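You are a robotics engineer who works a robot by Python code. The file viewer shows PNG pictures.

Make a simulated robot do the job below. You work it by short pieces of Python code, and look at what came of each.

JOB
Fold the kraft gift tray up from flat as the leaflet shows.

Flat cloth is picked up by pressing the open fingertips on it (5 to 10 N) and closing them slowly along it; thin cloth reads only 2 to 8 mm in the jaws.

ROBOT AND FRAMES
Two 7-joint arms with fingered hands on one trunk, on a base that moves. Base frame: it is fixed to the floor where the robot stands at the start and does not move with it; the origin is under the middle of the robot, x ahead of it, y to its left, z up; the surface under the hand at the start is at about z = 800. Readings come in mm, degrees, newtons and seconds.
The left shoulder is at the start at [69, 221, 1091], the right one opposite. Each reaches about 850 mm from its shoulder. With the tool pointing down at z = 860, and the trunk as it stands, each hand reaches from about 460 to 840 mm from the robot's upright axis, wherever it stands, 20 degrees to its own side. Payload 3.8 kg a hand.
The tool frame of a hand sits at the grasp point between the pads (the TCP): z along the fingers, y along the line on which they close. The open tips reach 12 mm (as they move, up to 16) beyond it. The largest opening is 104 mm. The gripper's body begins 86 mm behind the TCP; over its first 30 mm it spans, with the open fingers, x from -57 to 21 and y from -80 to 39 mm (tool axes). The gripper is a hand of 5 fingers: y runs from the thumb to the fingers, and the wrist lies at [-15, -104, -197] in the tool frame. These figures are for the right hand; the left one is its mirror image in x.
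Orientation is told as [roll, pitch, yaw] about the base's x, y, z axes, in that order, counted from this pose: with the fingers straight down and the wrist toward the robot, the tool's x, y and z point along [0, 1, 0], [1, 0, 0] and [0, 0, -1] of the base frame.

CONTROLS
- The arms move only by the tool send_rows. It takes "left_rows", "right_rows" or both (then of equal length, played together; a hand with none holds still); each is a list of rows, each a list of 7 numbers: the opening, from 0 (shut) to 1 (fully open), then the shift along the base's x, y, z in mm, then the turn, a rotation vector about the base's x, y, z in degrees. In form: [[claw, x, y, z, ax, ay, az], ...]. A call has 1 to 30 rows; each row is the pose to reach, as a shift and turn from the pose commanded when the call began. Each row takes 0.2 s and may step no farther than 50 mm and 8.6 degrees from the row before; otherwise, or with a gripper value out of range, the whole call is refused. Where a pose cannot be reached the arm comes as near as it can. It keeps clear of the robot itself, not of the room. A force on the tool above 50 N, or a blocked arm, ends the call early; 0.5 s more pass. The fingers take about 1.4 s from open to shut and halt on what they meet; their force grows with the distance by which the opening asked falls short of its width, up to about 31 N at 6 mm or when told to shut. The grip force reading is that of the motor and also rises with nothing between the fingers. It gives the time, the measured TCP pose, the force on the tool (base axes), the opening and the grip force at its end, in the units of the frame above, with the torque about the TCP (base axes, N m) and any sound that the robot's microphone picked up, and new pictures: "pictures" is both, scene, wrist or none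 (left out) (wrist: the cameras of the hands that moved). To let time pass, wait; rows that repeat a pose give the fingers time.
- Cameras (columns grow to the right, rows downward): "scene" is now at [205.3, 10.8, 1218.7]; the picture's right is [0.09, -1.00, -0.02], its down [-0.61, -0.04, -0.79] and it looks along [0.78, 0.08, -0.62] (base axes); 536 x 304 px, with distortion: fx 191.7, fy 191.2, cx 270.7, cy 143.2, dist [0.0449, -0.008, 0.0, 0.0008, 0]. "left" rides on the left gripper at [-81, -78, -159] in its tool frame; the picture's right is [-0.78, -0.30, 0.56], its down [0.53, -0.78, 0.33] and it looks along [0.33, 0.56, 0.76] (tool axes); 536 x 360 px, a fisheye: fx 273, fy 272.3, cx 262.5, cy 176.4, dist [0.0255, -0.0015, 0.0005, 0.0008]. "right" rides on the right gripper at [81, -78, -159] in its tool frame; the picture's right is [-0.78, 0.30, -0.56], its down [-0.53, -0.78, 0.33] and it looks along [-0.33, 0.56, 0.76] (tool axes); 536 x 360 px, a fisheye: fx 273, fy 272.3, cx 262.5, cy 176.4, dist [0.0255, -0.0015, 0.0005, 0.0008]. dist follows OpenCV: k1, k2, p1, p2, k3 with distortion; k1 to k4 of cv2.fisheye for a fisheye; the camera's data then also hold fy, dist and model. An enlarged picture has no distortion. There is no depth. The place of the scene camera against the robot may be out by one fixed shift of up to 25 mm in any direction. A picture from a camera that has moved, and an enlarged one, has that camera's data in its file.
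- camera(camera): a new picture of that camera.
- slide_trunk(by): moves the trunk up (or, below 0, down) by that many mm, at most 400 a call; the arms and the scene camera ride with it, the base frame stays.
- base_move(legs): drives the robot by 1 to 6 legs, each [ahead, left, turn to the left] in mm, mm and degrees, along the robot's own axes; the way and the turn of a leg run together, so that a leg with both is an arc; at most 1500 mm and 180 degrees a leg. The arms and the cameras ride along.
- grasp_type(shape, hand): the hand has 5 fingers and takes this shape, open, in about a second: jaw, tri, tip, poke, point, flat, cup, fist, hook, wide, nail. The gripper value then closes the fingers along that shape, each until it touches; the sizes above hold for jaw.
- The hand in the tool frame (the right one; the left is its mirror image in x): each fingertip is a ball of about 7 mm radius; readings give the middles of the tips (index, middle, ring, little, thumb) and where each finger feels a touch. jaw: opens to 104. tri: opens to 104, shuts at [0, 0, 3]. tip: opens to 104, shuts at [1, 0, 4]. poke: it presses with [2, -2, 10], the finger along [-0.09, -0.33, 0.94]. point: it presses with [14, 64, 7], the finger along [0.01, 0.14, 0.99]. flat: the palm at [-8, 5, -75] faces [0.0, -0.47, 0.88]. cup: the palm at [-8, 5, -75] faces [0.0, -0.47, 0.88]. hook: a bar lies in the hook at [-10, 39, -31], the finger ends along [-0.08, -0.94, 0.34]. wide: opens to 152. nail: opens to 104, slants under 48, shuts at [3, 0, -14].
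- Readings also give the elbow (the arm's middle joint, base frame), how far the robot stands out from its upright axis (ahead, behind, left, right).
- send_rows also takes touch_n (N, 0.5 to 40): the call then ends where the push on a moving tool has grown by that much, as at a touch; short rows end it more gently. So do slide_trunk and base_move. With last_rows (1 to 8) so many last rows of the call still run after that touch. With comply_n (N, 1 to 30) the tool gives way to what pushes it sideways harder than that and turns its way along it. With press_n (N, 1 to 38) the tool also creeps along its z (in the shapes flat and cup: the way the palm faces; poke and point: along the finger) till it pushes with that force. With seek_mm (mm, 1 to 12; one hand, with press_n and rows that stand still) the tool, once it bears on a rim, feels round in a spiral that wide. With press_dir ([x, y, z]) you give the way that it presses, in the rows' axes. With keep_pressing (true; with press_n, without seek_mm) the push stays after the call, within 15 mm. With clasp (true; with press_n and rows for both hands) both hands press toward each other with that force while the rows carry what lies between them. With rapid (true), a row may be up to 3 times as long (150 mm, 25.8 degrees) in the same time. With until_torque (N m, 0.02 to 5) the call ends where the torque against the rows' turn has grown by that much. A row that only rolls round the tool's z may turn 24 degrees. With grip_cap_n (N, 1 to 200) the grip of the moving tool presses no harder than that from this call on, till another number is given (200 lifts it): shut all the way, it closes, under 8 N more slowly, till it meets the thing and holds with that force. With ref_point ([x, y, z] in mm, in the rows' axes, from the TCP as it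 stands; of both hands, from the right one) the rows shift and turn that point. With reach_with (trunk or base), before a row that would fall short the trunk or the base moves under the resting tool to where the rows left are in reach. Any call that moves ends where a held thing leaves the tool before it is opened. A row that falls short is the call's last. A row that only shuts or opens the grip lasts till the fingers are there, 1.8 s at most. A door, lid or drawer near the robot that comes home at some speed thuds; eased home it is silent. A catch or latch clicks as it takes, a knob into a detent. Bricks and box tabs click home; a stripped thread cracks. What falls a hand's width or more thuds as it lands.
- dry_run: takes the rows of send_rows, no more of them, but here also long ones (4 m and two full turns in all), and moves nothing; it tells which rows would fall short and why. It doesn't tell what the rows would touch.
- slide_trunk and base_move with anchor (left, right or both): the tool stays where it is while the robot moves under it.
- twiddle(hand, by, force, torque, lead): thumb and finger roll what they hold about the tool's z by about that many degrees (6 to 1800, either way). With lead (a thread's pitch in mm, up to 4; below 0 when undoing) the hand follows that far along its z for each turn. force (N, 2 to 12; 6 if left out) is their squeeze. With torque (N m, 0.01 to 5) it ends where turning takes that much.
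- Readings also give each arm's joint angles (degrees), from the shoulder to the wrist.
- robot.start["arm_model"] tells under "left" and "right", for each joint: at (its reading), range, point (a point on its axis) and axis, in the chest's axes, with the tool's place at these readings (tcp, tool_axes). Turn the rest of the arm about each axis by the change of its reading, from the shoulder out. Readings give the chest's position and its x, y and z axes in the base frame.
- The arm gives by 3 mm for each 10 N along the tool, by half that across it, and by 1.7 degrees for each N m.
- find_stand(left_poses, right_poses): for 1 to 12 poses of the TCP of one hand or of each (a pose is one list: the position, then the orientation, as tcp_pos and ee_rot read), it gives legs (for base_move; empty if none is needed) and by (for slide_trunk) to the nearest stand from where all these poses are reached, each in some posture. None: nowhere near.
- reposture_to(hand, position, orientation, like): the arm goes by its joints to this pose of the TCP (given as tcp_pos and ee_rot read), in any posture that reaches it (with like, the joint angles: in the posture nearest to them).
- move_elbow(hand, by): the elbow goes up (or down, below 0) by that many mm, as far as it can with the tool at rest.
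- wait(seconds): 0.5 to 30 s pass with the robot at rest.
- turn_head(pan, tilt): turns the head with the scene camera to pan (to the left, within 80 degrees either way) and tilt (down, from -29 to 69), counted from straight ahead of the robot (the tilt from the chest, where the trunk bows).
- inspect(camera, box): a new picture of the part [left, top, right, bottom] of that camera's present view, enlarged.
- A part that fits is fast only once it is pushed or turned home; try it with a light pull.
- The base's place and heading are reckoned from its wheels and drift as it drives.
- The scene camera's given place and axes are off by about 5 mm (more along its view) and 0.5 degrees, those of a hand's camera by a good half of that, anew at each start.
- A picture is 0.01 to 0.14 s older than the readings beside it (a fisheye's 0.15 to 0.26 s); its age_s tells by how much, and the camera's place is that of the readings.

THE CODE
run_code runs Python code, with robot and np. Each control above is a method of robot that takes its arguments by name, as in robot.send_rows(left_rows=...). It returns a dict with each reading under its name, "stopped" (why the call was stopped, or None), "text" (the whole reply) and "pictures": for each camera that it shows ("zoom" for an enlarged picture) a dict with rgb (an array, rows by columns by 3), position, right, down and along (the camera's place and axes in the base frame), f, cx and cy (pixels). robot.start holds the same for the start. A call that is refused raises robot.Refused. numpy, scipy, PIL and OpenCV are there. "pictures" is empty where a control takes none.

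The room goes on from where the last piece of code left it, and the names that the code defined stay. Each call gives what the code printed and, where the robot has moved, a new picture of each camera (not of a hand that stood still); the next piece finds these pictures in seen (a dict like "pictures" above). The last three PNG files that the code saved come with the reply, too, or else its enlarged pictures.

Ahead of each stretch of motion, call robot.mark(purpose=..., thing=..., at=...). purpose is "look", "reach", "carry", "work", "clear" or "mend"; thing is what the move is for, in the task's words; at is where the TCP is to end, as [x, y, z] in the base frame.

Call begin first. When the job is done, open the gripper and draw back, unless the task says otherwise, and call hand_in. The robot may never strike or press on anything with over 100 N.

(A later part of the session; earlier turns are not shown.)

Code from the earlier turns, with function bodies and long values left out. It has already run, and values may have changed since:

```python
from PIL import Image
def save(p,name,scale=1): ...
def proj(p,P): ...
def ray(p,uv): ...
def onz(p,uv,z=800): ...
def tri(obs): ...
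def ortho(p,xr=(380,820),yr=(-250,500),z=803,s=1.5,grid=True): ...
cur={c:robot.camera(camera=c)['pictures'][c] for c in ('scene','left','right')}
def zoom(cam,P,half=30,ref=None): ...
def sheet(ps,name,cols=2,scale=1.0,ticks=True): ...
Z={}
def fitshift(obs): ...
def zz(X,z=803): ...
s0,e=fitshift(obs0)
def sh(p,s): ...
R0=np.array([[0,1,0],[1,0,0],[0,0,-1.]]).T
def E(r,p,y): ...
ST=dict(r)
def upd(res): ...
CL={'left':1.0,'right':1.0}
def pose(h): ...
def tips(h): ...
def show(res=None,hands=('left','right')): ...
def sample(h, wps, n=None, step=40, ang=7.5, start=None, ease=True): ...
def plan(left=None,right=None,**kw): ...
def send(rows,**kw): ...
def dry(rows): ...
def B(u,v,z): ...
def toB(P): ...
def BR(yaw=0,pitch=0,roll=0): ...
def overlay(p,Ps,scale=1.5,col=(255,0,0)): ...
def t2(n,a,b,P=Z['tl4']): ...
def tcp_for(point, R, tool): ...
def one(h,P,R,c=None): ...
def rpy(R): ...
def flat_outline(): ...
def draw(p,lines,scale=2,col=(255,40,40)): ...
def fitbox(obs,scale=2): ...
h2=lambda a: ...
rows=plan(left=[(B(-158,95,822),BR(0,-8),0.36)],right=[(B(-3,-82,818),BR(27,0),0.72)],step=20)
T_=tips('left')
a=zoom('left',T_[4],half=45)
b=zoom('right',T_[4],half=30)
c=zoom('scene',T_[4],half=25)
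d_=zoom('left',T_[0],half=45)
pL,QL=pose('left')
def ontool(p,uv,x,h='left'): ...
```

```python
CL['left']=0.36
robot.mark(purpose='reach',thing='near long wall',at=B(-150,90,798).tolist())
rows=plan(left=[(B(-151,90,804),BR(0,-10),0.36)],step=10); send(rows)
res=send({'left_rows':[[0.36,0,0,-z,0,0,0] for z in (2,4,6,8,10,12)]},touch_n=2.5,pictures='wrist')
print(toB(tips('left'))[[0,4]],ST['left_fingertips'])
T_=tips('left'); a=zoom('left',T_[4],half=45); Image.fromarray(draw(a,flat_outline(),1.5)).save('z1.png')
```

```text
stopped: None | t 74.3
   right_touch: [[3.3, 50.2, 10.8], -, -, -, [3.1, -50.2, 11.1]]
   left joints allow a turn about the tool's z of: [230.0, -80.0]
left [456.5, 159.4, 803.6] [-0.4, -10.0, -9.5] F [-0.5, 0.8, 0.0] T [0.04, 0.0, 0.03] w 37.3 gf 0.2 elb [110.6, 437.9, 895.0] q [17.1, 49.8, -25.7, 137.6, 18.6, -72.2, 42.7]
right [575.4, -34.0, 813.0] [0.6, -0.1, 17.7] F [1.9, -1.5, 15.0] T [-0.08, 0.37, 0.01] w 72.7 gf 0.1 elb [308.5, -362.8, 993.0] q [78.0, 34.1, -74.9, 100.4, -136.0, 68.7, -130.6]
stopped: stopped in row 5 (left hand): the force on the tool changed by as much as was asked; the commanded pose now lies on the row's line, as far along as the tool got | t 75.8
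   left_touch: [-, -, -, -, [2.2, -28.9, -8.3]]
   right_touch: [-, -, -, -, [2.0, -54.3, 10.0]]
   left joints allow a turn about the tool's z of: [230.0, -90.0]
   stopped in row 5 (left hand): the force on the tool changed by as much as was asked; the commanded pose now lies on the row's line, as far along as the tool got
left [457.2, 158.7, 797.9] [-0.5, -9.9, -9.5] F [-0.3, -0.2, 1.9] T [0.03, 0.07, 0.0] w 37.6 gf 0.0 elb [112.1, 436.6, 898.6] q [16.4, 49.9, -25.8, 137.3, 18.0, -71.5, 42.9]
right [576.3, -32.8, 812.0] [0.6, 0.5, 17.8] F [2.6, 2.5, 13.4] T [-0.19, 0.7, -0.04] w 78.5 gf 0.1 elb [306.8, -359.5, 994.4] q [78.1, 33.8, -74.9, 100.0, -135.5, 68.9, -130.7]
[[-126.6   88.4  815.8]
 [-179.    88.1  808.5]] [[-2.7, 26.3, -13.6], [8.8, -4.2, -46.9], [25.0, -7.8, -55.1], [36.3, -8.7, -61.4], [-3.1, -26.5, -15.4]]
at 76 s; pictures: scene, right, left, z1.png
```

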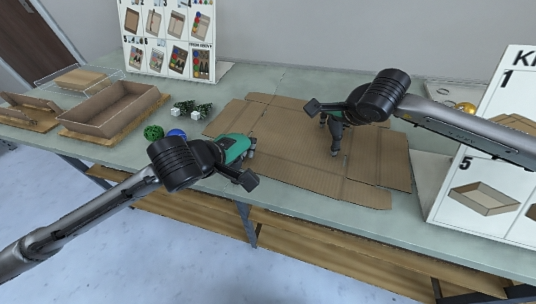

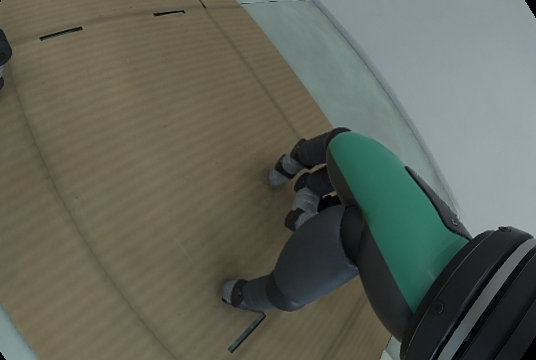

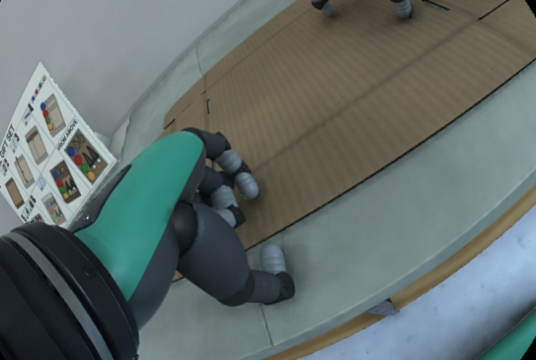

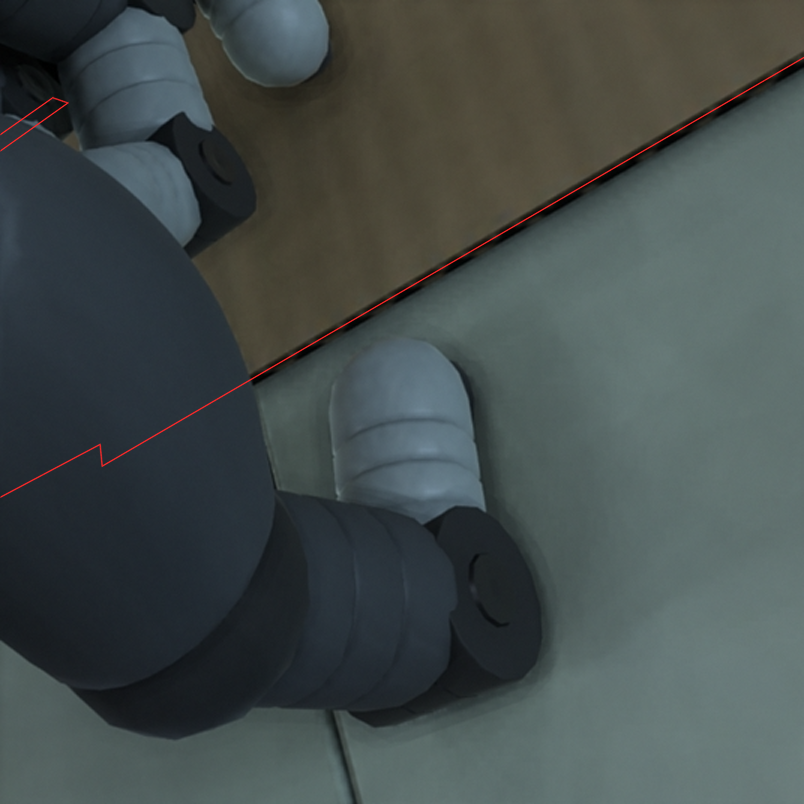

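```python
for k,v in seen.items(): cur[k]=v
T_=tips('left'); c=zoom('scene',T_[4],half=25); b=zoom('left',T_[4],half=30)
Image.fromarray(overlay(sh(c,s0),[T_[4],T_[0]],2)).save('z1.png')
P,Q=pose('left'); Image.fromarray(overlay(b,[T_[4],P+Q.as_matrix()@R0@np.array([2.2,-28.9,-8.3])],2)).save('z2.png')
T2=tips('right'); e=zoom('left',(T2[0]+T2[4])/2,half=40); save(e,'z3.png',2)
```

```text
at 76 s; pictures: z1.png, z2.png, z3.png
```

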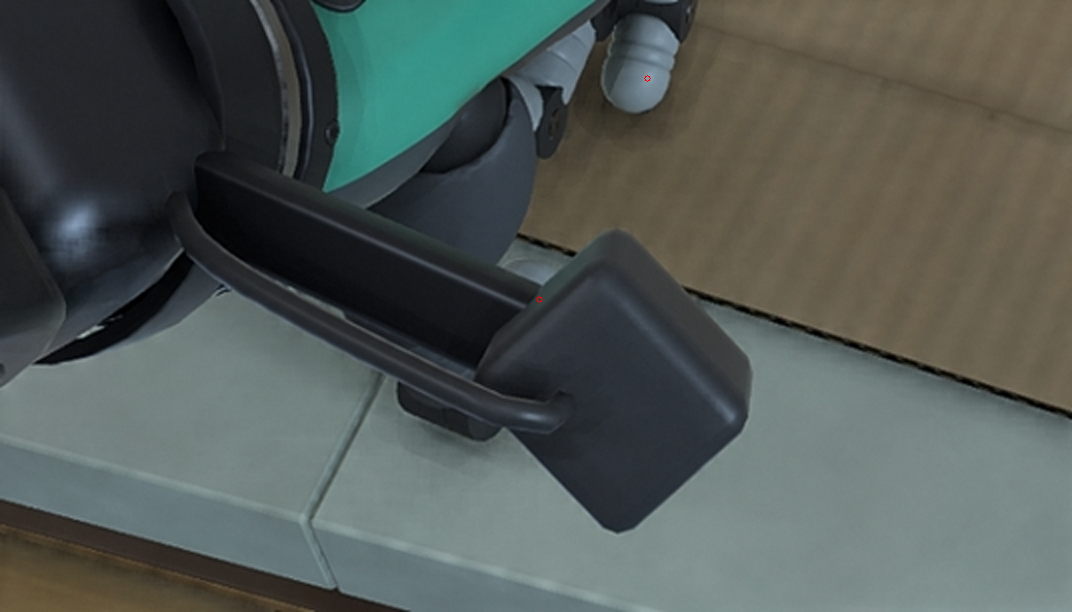

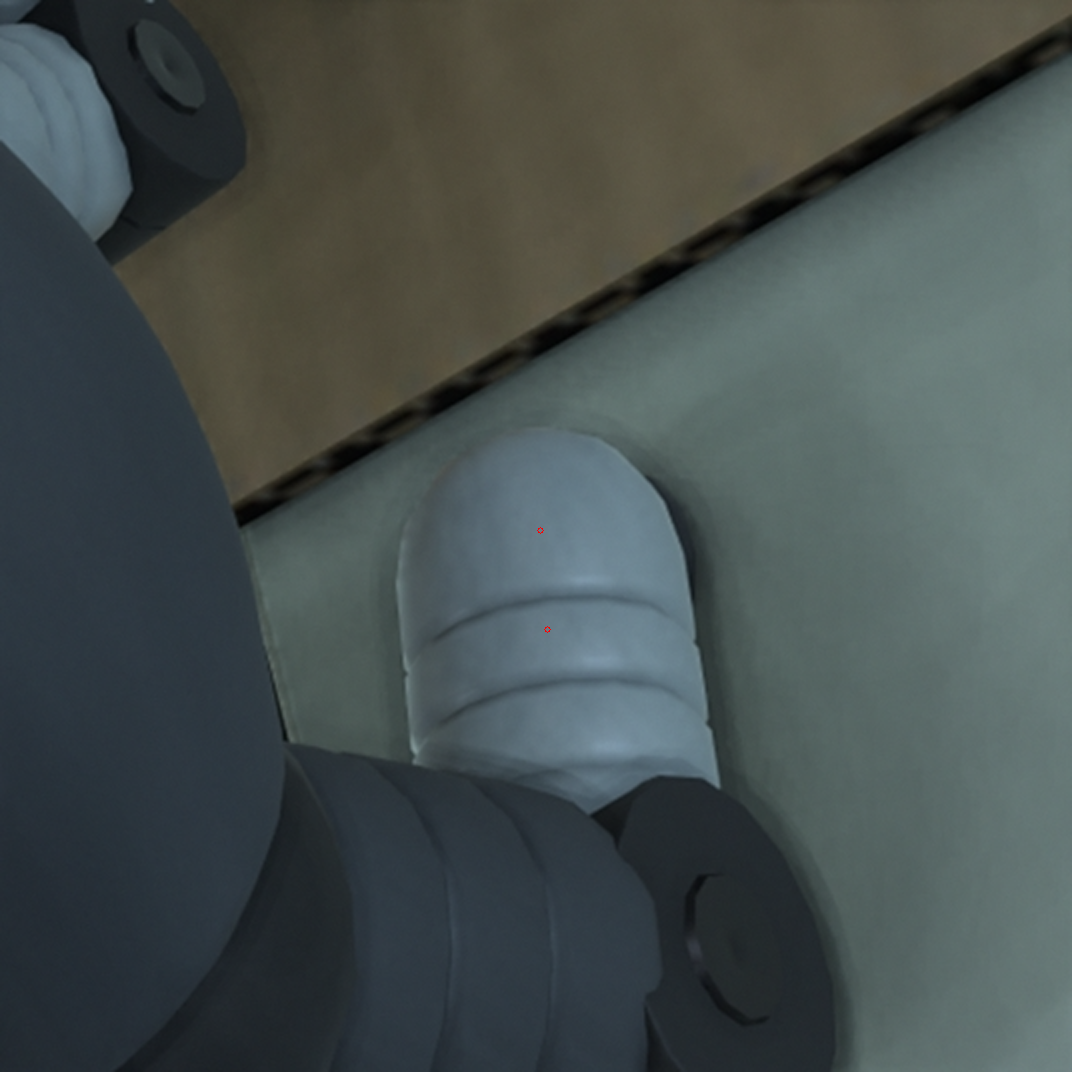

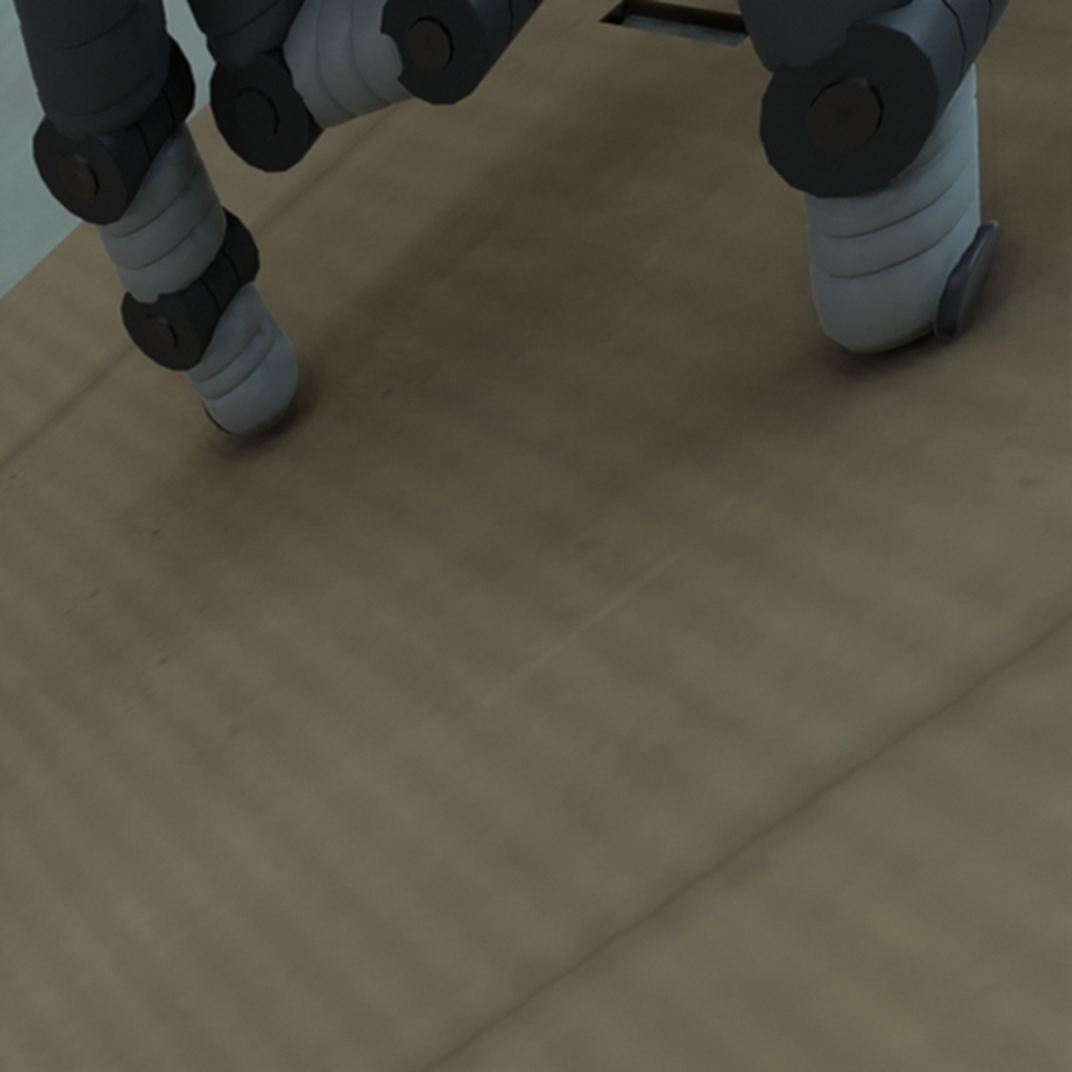

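```python
U=B(1,0,0)-B(0,0,0); V=B(0,1,0)-B(0,0,0); ZZ=np.array([0,0,1.])
robot.mark(purpose='work',thing='near long wall (get under its edge)',at=(pose('left')[0]+18*U).tolist())
res=send({'left_rows':[[0.36,*(U*d),0,0,0] for d in (2,5,8,11,14,17,18)]},press_n=3,press_dir=[0,0,-1],pictures='both')
print(toB(tips('left'))[[0,4]],ST['left_fingertips'])
T_=tips('left'); a=zoom('left',T_[4],half=55); Image.fromarray(draw(a,flat_outline(),2)).save('z1.png')
```

```text
stopped: None | t 77.7
   left_touch: [-, -, -, -, [3.1, -25.3, -7.1]]
   right_touch: [[3.7, 47.1, 10.8], -, -, -, [3.2, -51.1, 10.5]]
   left joints allow a turn about the tool's z of: [230.0, -90.0]
left [473.0, 157.7, 797.2] [-0.4, -9.8, -9.6] F [-5.9, 3.0, 2.1] T [0.0, 0.04, -0.1] w 39.7 gf 0.1 elb [122.1, 428.1, 889.0] q [19.9, 47.5, -27.1, 134.0, 19.0, -72.0, 41.0]
right [575.0, -34.2, 812.9] [0.5, -0.3, 17.5] F [0.0, -0.8, 16.3] T [-0.01, 0.3, -0.12] w 74.6 gf 0.1 elb [306.8, -361.8, 996.6] q [77.9, 34.0, -74.9, 100.4, -136.4, 68.5, -130.2]
[[-110.9   90.   815.1]
 [-163.9   91.5  806.7]] [[-2.7, 26.3, -13.6], [8.8, -4.2, -46.9], [25.0, -7.8, -55.1], [36.3, -8.7, -61.4], [-1.3, -27.4, -14.4]]
at 78 s; pictures: scene, right, left, z1.png
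```

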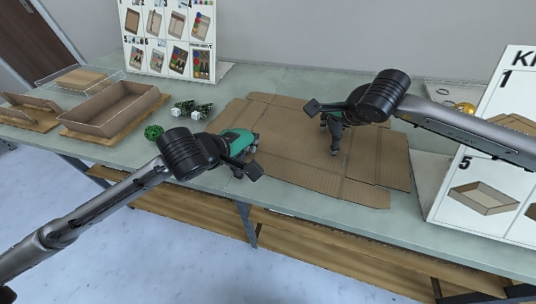

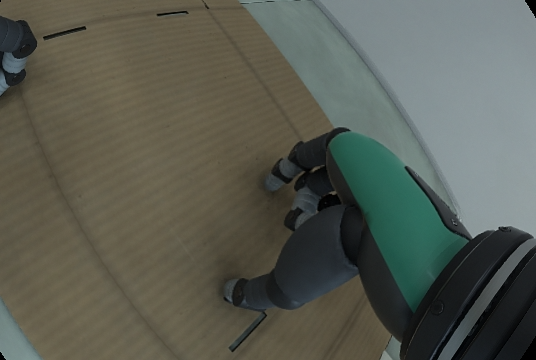

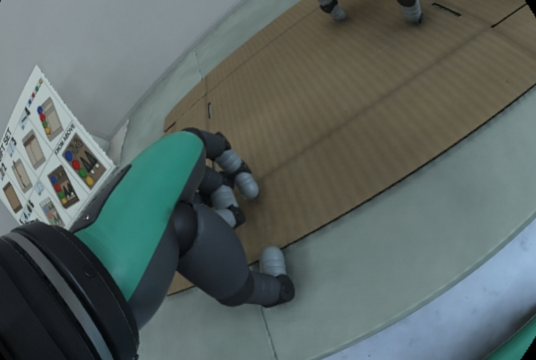

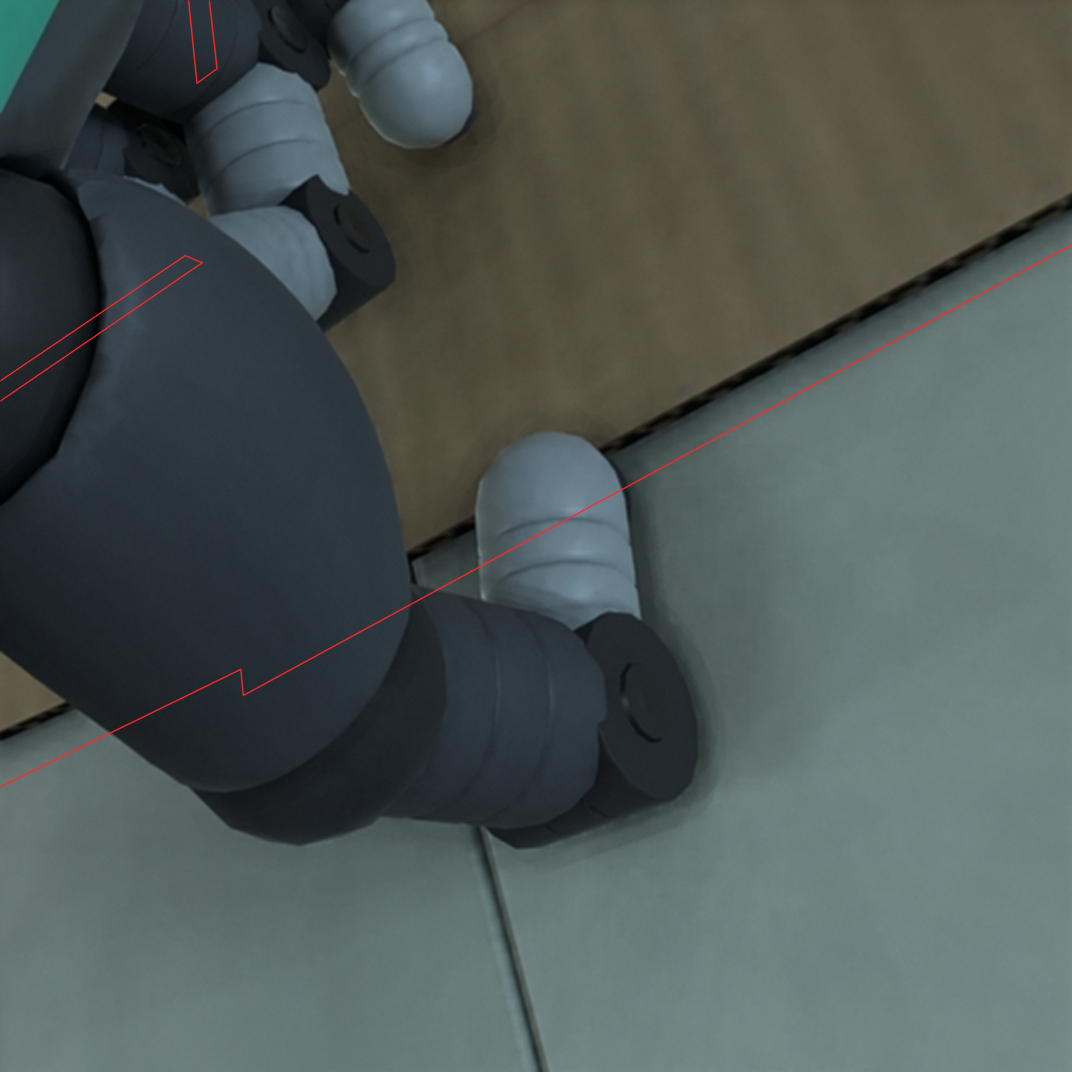

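```python
robot.mark(purpose='work',thing='near long wall (fold it up)',at=(pose('left')[0]+3*U+13*ZZ).tolist())
res=send({'right_rows':[[0.72,0,0,0,0,0,0]]*4},press_n=26,keep_pressing=True)
res=send({'left_rows':[[0.36,*(U*du+ZZ*dz),0,0,0] for du,dz in ((1,2),(1.5,5),(2,8),(2.5,11),(3,14),(3,14))]},pictures='both')
print(toB(tips('left'))[[0,4]],ST['left_fingertips'])
T_=tips('left'); a=zoom('left',T_[4],half=55); Image.fromarray(draw(a,flat_outline(),2)).save('z1.png')
c=zoom('scene',B(-150,-50,803),half=45); save(c,'z2.png',2)
```

```text
stopped: None | t 79.0
   left_touch: [-, -, -, -, [2.0, -23.6, -6.7]]
   right_touch: [[2.3, 46.8, 11.4], -, -, -, [3.3, -50.6, 10.7]]
   right joints allow a turn about the tool's z of: [130.0, -30.0]
left [472.7, 157.9, 796.9] [-0.4, -9.9, -9.7] F [-4.0, 4.1, 1.3] T [-0.04, 0.02, -0.08] w 37.9 gf 0.1 elb [124.7, 428.3, 890.3] q [19.8, 47.6, -27.1, 133.9, 18.8, -71.7, 41.0]
right [574.9, -34.0, 812.7] [0.6, -0.4, 17.5] F [-1.9, -2.3, 26.5] T [-0.07, 0.45, -0.03] w 71.8 gf 0.0 elb [309.0, -362.4, 992.0] q [77.9, 34.0, -75.0, 100.1, -136.2, 68.2, -130.4]
stopped: None | t 81.4
   right_touch: [[3.1, 47.8, 10.6], -, -, -, [3.1, -49.5, 11.3]]
   left joints allow a turn about the tool's z of: [230.0, -80.0]
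left [477.5, 154.2, 811.2] [-0.4, -10.1, -9.6] F [0.1, -0.1, 0.9] T [-0.01, 0.04, 0.02] w 37.9 gf 0.0 elb [133.5, 421.5, 887.0] q [22.4, 46.6, -27.1, 133.9, 20.2, -73.9, 40.4]
right [576.4, -33.7, 814.3] [0.5, -0.3, 17.7] F [-2.1, -2.0, 26.3] T [-0.04, 0.34, 0.03] w 73.6 gf 0.0 elb [307.4, -360.5, 991.9] q [77.9, 34.1, -75.0, 100.4, -136.2, 68.4, -130.3]
[[-106.    87.3  829.2]
 [-158.7   88.5  821.2]] [[-2.7, 26.3, -13.6], [8.8, -4.2, -46.9], [25.0, -7.8, -55.1], [36.3, -8.7, -61.4], [-1.6, -27.0, -15.0]]
at 81 s; pictures: scene, left, z1.png, z2.png
```

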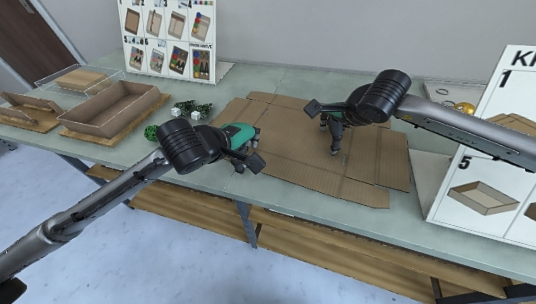

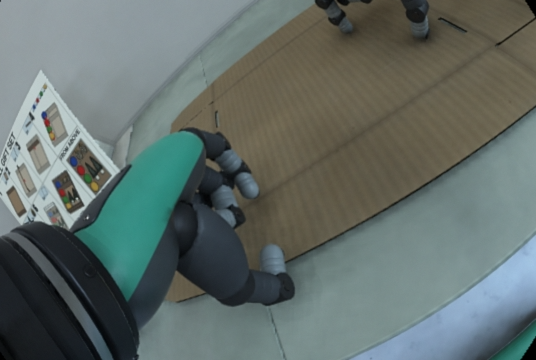

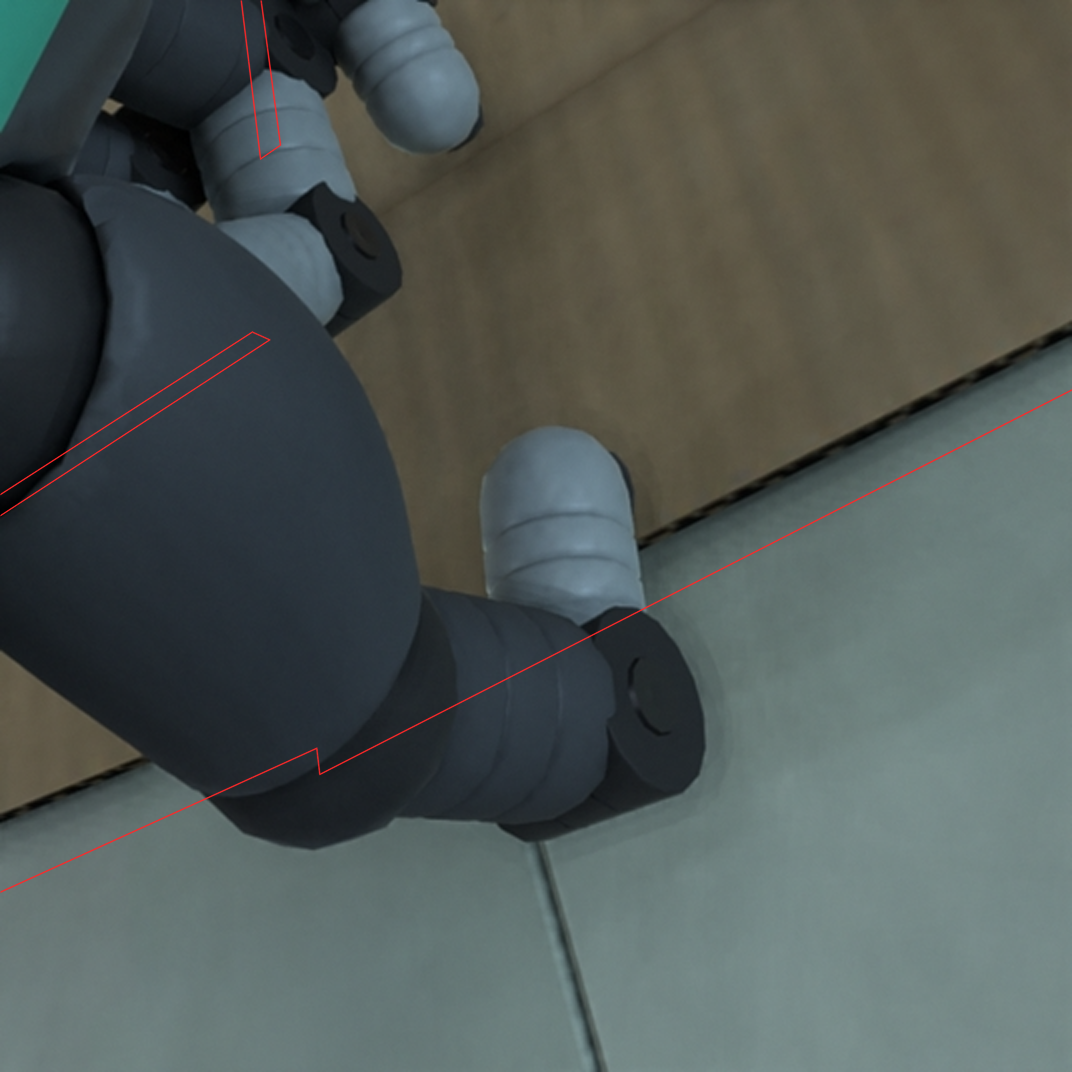

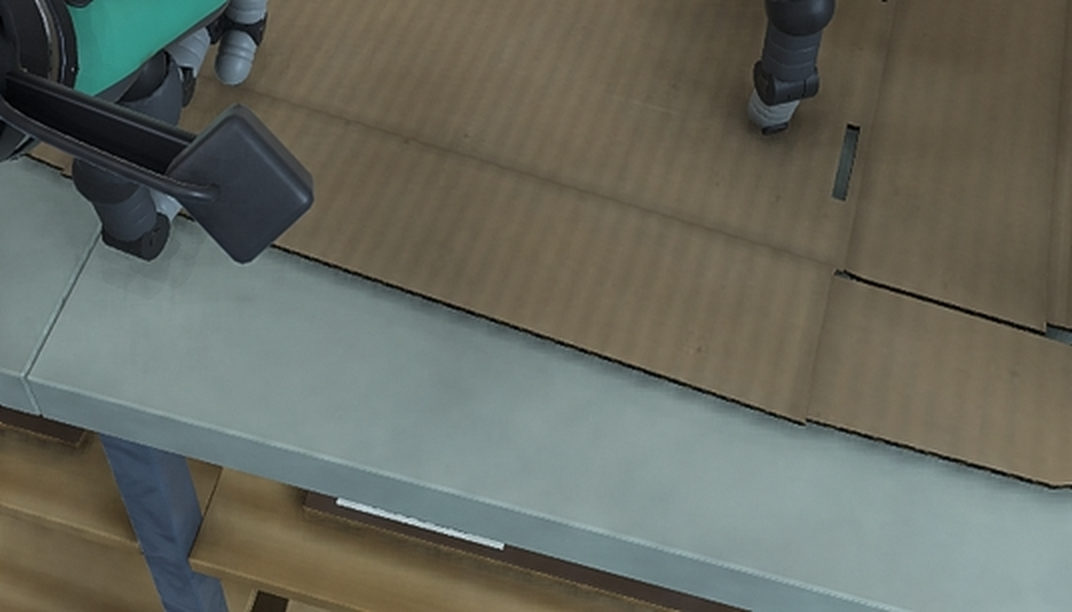

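```python
for k,v in seen.items(): cur[k]=v
cur['right']=robot.camera(camera='right')['pictures']['right']
def autofit(p,z=803,xr=None,n=1):
    pass
Z['b']=zoom('right',B(0,130,803),half=70); Z['c']=zoom('left',B(-100,-130,803),half=45); Z['d']=zoom('right',B(-60,-130,803),half=45)
Image.fromarray(draw(Z['b'],flat_outline())).save('z1.png'); Image.fromarray(draw(Z['c'],flat_outline())).save('z2.png'); Image.fromarray(draw(Z['d'],flat_outline())).save('z3.png')
for uv in ((0,822),(640,546),(1070,325)): print(toB(onz(a,h2(uv),803)))
```

```text
[-150.8  191.1  803. ]
[-158.5   87.9  803. ]
[-159.1   35.8  803. ]
at 81 s; pictures: z1.png, z2.png, z3.png
```

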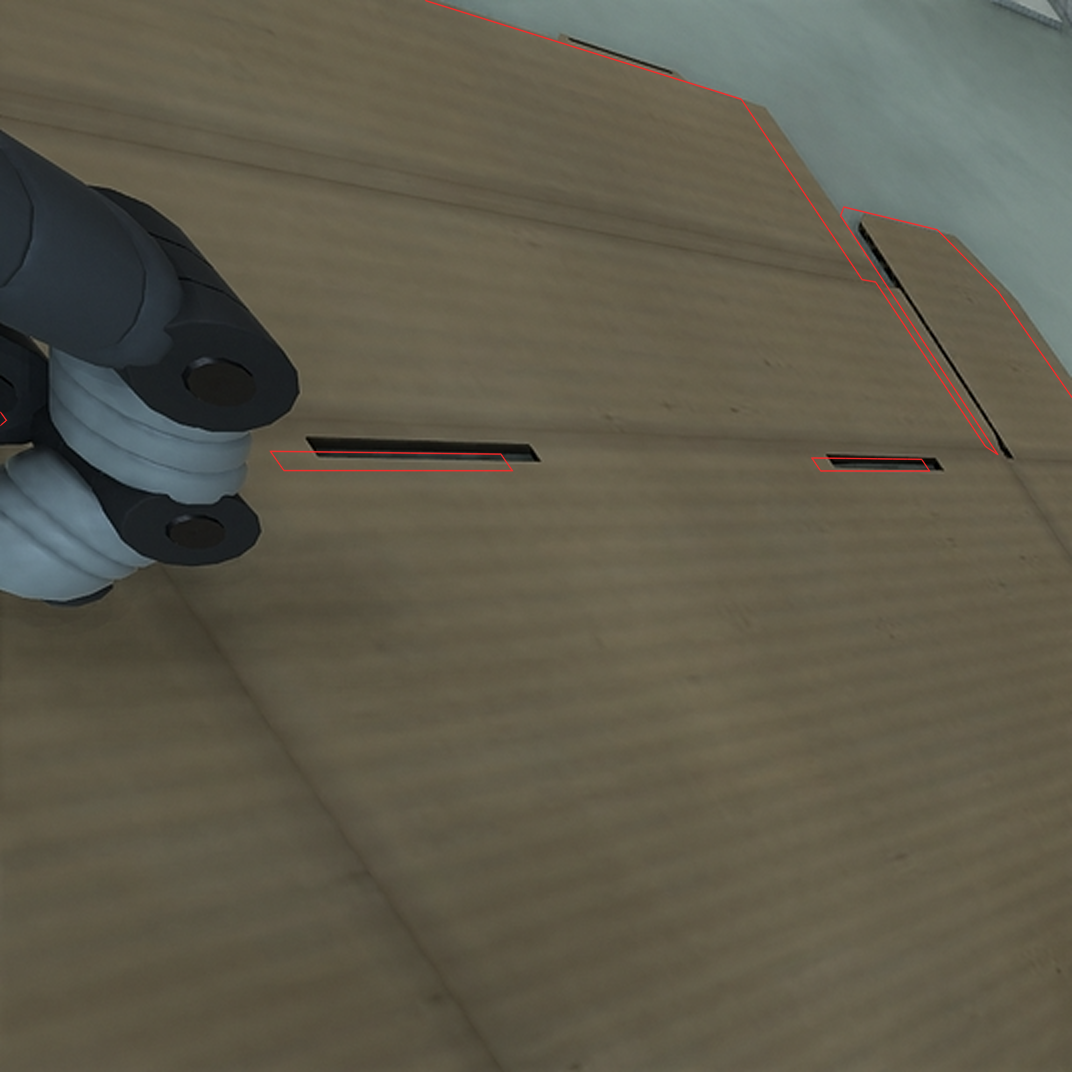

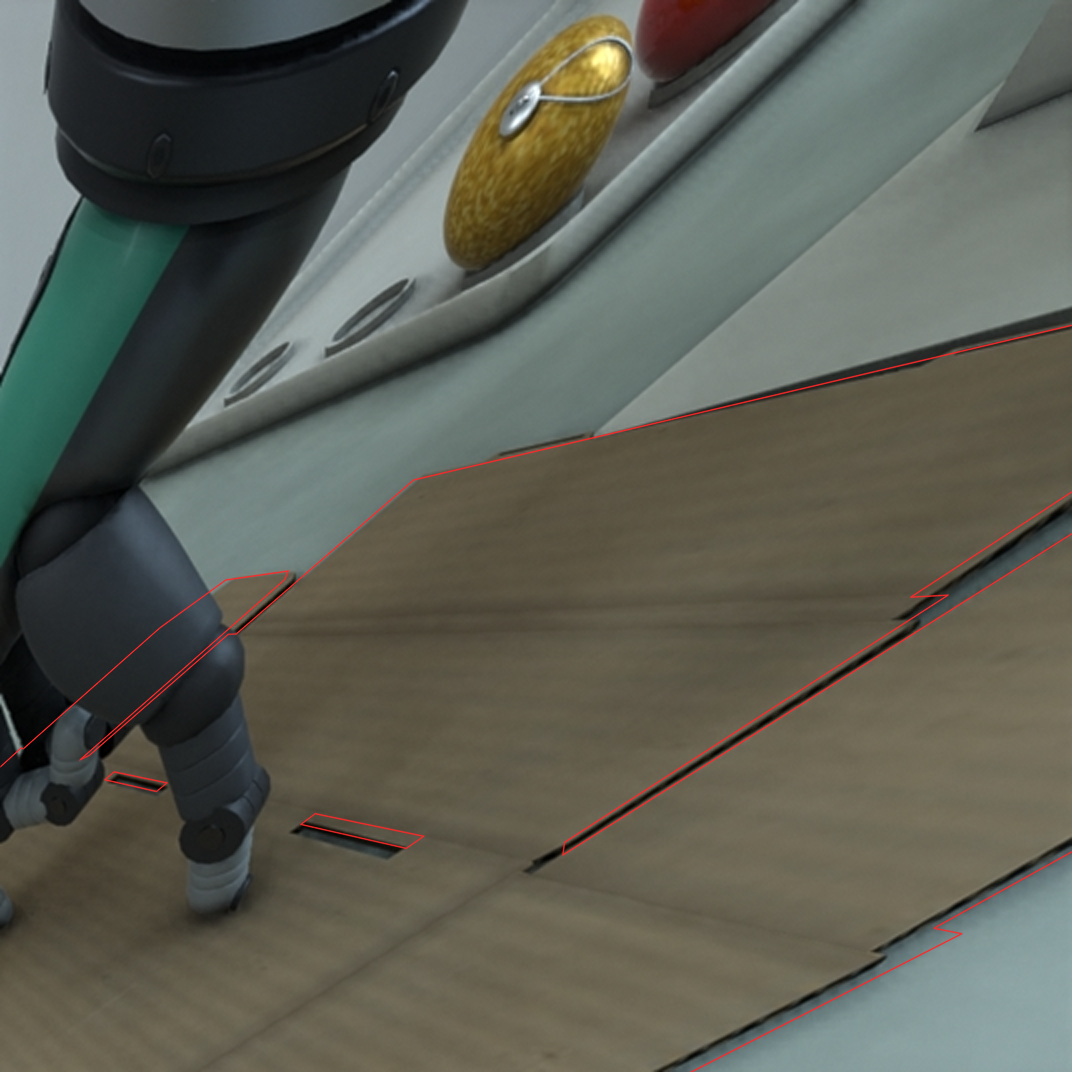

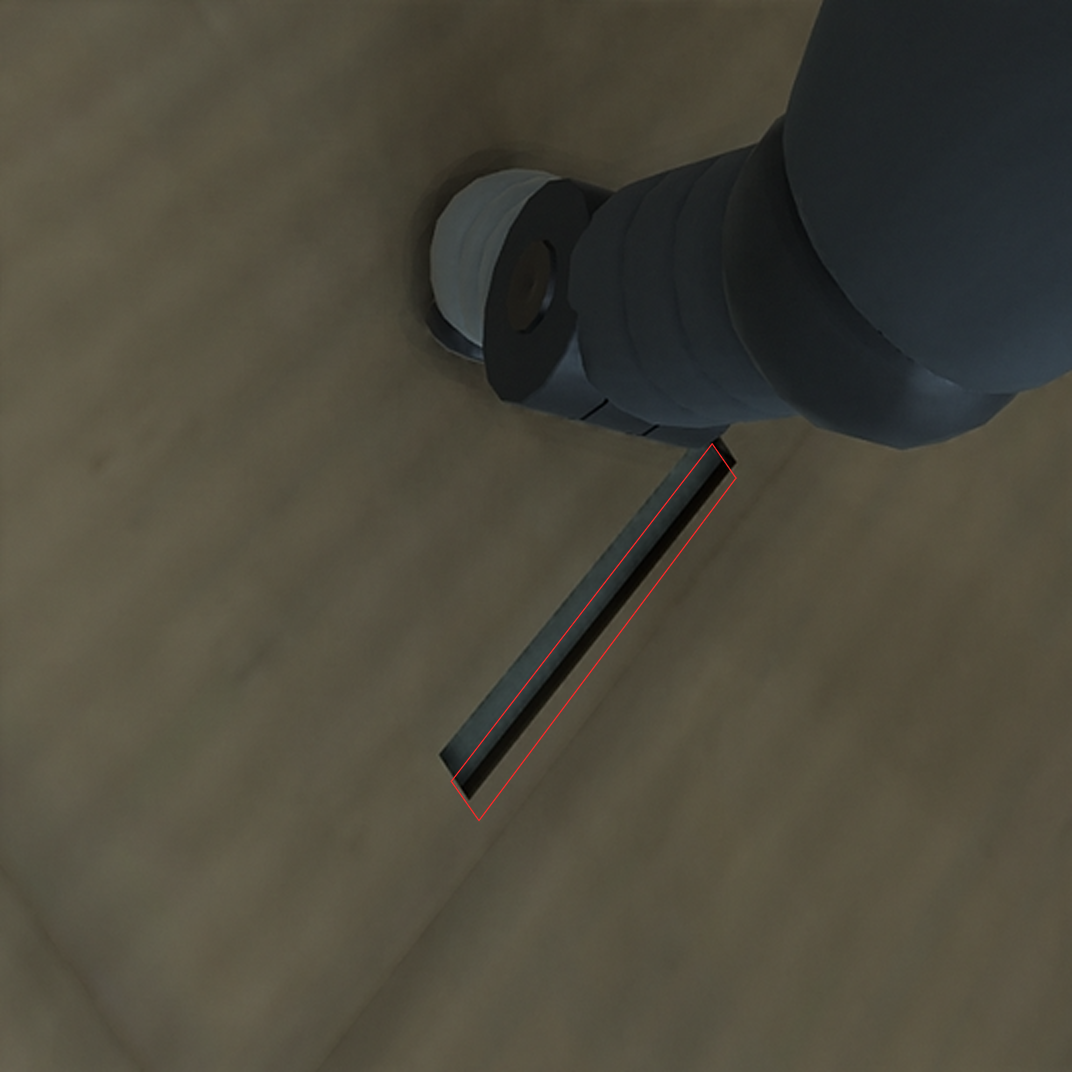

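```python
E1=onz(a,h2((640,546)),803)
fitbox([(Z['b'],(317,456),(-73,129.5)),(Z['b'],(541,462),(-36.5,129.5)),(Z['b'],(943,470),(73,129.5)),(Z['b'],(1012,457),(105,136)),(Z['d'],(439,755),(-73,-129.5)),(Z['d'],(469,800),(-73,-133.7)),(Z['c'],(526,871),(-105,-136))])
U=B(1,0,0)-B(0,0,0); V=B(0,1,0)-B(0,0,0)
ue=toB(E1)[0]; print('edge u',ue)
Rn=BR(0,-3)
TH=np.array([0,-60.3,2.0])
tg=tcp_for(B(ue-10,80,813),Rn,TH)
robot.mark(purpose='mend',thing='near long wall (new try with the thumb pad)',at=tg.tolist())
p,Q=pose('left')
rows=plan(left=[(p+12*ZZ+8*U,BR(0,-8),0.6),(tg+10*ZZ,Rn,1.0),(tg,Rn,1.0)],step=12); dry(rows); send(rows)
print(toB(tips('left'))[[0,4]],ST['left_fingertips'])
res=send({'left_rows':[[1,0,0,-z,0,0,0] for z in (2,4,6,8,10)]},touch_n=3,pictures='wrist')
print(toB(tips('left'))[[0,4]],ST['left_fingertips'])
T_=tips('left'); a=zoom('left',T_[4],half=45); Image.fromarray(draw(a,flat_outline(),2)).save('z1.png')
```

```text
{'c': array([594. ,  45.1]), 'a': np.float64(-10.636435873145224)} [[-0.2, -0.2], [-0.6, 0.1], [0.6, -0.3], [0.6, 0.4], [0.5, 0.6], [0.6, 1.1], [-1.5, -1.7]]
edge u -163.65539979108237
rows [7] every row is in reach
left fingertips at the last pose, as now bent (base frame): [[521.0, 140.0, 834.0], [492.0, 155.0, 865.0], [492.0, 173.0, 873.0], [493.0, 184.0, 879.0], [469.0, 150.0, 832.0]]
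stopped: None | t 83.3
   right_touch: [[3.0, 47.6, 11.7], -, -, -, [3.1, -50.0, 10.9]]
   left joints allow a turn about the tool's z of: [220.0, -50.0]
left [496.2, 146.8, 819.2] [0.3, -3.0, -10.5] F [0.4, -0.2, -0.8] T [0.02, -0.03, 0.01] w 96.7 gf 0.0 elb [178.4, 402.6, 887.9] q [33.4, 40.8, -30.4, 126.7, 27.1, -83.5, 35.7]
right [576.6, -33.6, 814.7] [0.4, -0.4, 17.7] F [-3.1, -2.6, 27.6] T [-0.03, 0.33, 0.12] w 78.2 gf 0.0 elb [307.4, -360.5, 991.9] q [77.9, 34.0, -75.0, 100.4, -136.5, 68.5, -130.2]
[[ -57.2   81.7  820.4]
 [-173.    81.8  813.9]] [[-0.4, 57.6, 1.8], [8.8, -4.2, -46.9], [25.0, -7.8, -55.1], [36.3, -8.7, -61.4], [0.0, -58.3, 2.3]]
stopped: stopped in row 5 (left hand): the force on the tool changed by as much as was asked; the commanded pose now lies on the row's line, as far along as the tool got | t 85.3
   left_touch: [-, -, -, -, [0.1, -60.5, 8.0]]
   right_touch: [[3.0, 51.1, 11.4], -, -, -, [3.8, -51.7, 11.5]]
   left joints allow a turn about the tool's z of: [220.0, -50.0]
   stopped in row 5 (left hand): the force on the tool changed by as much as was asked; the commanded pose now lies on the row's line, as far along as the tool got
left [498.1, 145.7, 810.5] [0.4, -2.9, -10.4] F [-0.5, -0.5, 0.9] T [0.03, 0.04, 0.01] w 90.7 gf 0.1 elb [173.5, 403.5, 887.5] q [32.7, 40.9, -30.7, 126.1, 26.5, -82.5, 35.6]
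right [576.8, -33.2, 814.5] [0.3, -0.1, 17.6] F [2.7, -0.7, 24.3] T [-0.06, 0.42, 0.1] w 76.2 gf 0.1 elb [306.5, -357.9, 995.6] q [78.1, 33.7, -75.0, 100.0, -136.2, 68.6, -130.4]
[[ -55.2   81.   811.6]
 [-172.8   81.3  806.4]] [[-0.4, 57.6, 1.8], [8.8, -4.2, -46.9], [25.0, -7.8, -55.1], [36.3, -8.7, -61.4], [0.4, -60.1, 1.1]]
at 86 s; pictures: scene, left, z1.png
```

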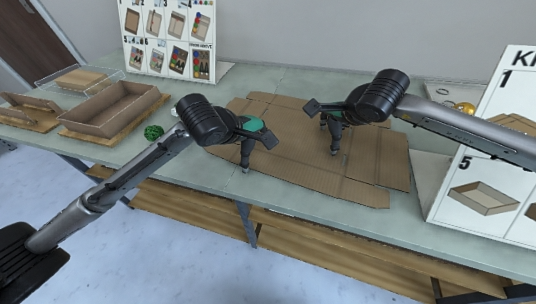

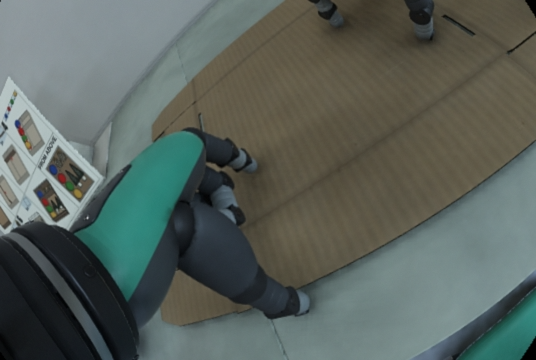

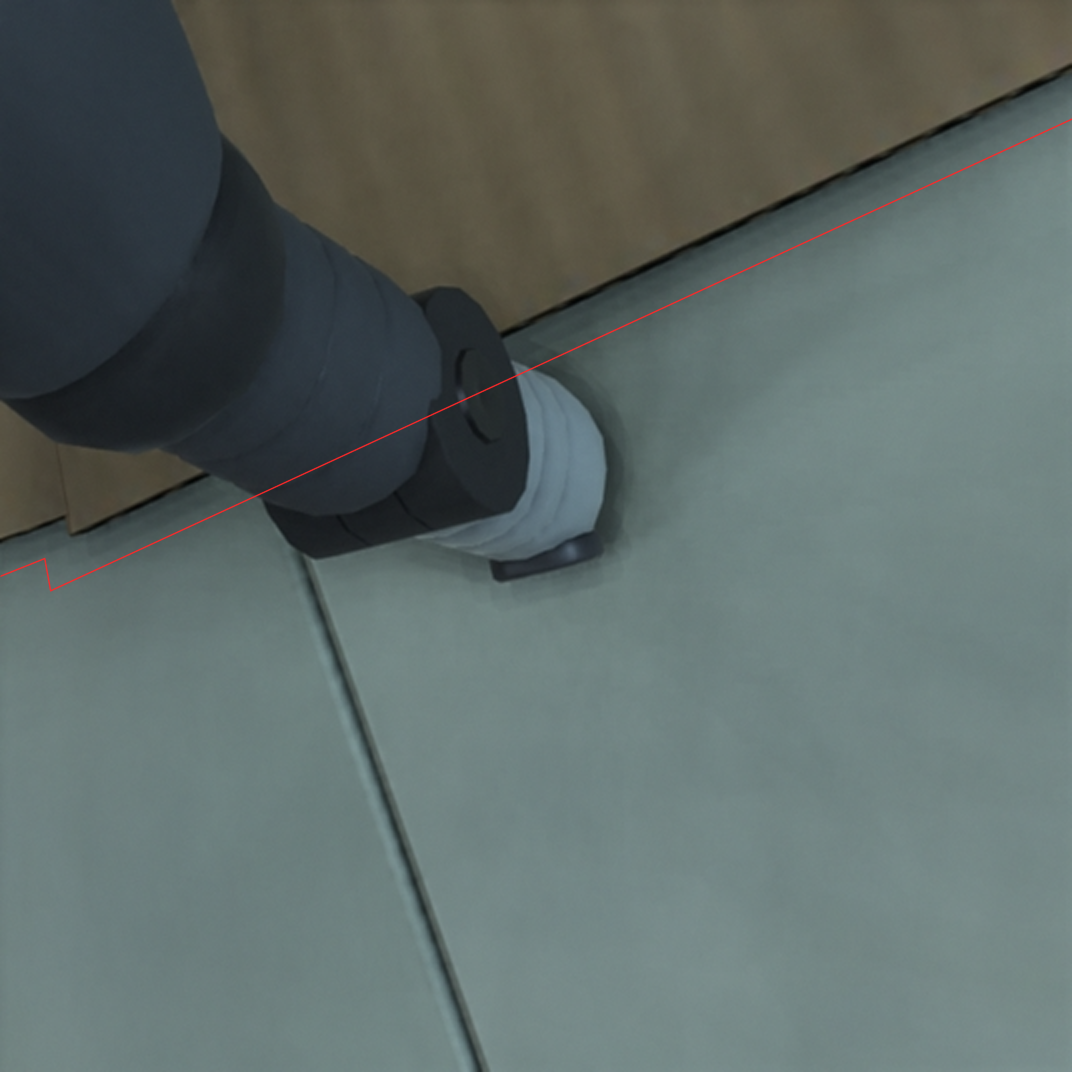

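```python
CL['left']=1.0
robot.mark(purpose='work',thing='near long wall (fold it up)',at=(pose('left')[0]+8*U+16*ZZ).tolist())
res=send({'left_rows':[[1,*(U*d-0.8*ZZ),0,0,0] for d in (2,4,6,6,6,6,6)]},press_n=8,press_dir=U.tolist())
print(toB(tips('left'))[[0,4]],ST['left_fingertips'])
res=send({'left_rows':[[1,*(U*(60-np.sqrt(3600-z*z))+z*ZZ),0,0,0] for z in (1.5,3.5,6,9,12,15,17,17)]},press_n=8,press_dir=U.tolist(),pictures='both')
print(toB(tips('left'))[[0,4]],ST['left_fingertips'])
T_=tips('left'); a=zoom('left',T_[4],half=55); Image.fromarray(draw(a,flat_outline(),2)).save('z1.png')
c=zoom('scene',B(-150,0,803),half=55); save(c,'z2.png',2)
```

```text
stopped: None | t 89.2
   left_touch: [-, -, -, -, [-1.0, -55.1, 4.5]]
   right_touch: [[3.5, 48.3, 11.1], -, -, -, [4.3, -51.8, 9.6]]
   left joints allow a turn about the tool's z of: [210.0, -50.0]
left [503.8, 146.2, 811.2] [0.4, -2.6, -10.6] F [-6.2, 2.0, 3.6] T [0.1, 0.24, -0.01] w 89.3 gf 0.1 elb [180.8, 393.7, 884.8] q [34.1, 39.8, -31.3, 124.2, 26.8, -82.5, 34.9]
right [576.6, -33.2, 814.7] [0.4, -0.6, 18.0] F [2.3, -1.2, 26.5] T [-0.01, 0.35, 0.18] w 74.9 gf 0.1 elb [307.4, -361.3, 994.1] q [78.0, 33.9, -75.0, 100.0, -136.4, 68.2, -130.5]
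[[ -49.7   82.4  812. ]
 [-166.9   81.7  807.5]] [[-0.4, 57.6, 1.8], [8.8, -4.2, -46.9], [25.0, -7.8, -55.1], [36.3, -8.7, -61.4], [-1.0, -59.7, 1.0]]
stopped: None | t 91.8
   right_touch: [[2.9, 49.3, 10.7], -, -, -, [4.1, -50.1, 10.5]]
   left joints allow a turn about the tool's z of: [210.0, -50.0]
left [518.3, 141.8, 827.0] [0.2, -3.0, -10.6] F [-0.6, 0.3, 1.3] T [0.02, 0.02, 0.0] w 96.8 gf 0.0 elb [195.8, 391.3, 885.1] q [37.7, 38.0, -31.3, 122.3, 27.7, -84.3, 33.8]
right [575.2, -34.0, 812.9] [0.3, -0.5, 17.6] F [-1.3, -2.4, 25.8] T [-0.03, 0.4, 0.15] w 74.2 gf 0.1 elb [306.6, -362.5, 995.6] q [77.9, 34.1, -75.0, 100.4, -136.5, 68.4, -130.3]
[[ -34.6   80.7  828.2]
 [-152.3   81.6  821.5]] [[-0.4, 57.6, 1.8], [8.8, -4.2, -46.9], [25.0, -7.8, -55.1], [36.3, -8.7, -61.4], [0.6, -60.3, 2.3]]
at 94 s; pictures: scene, left, z1.png, z2.png
```

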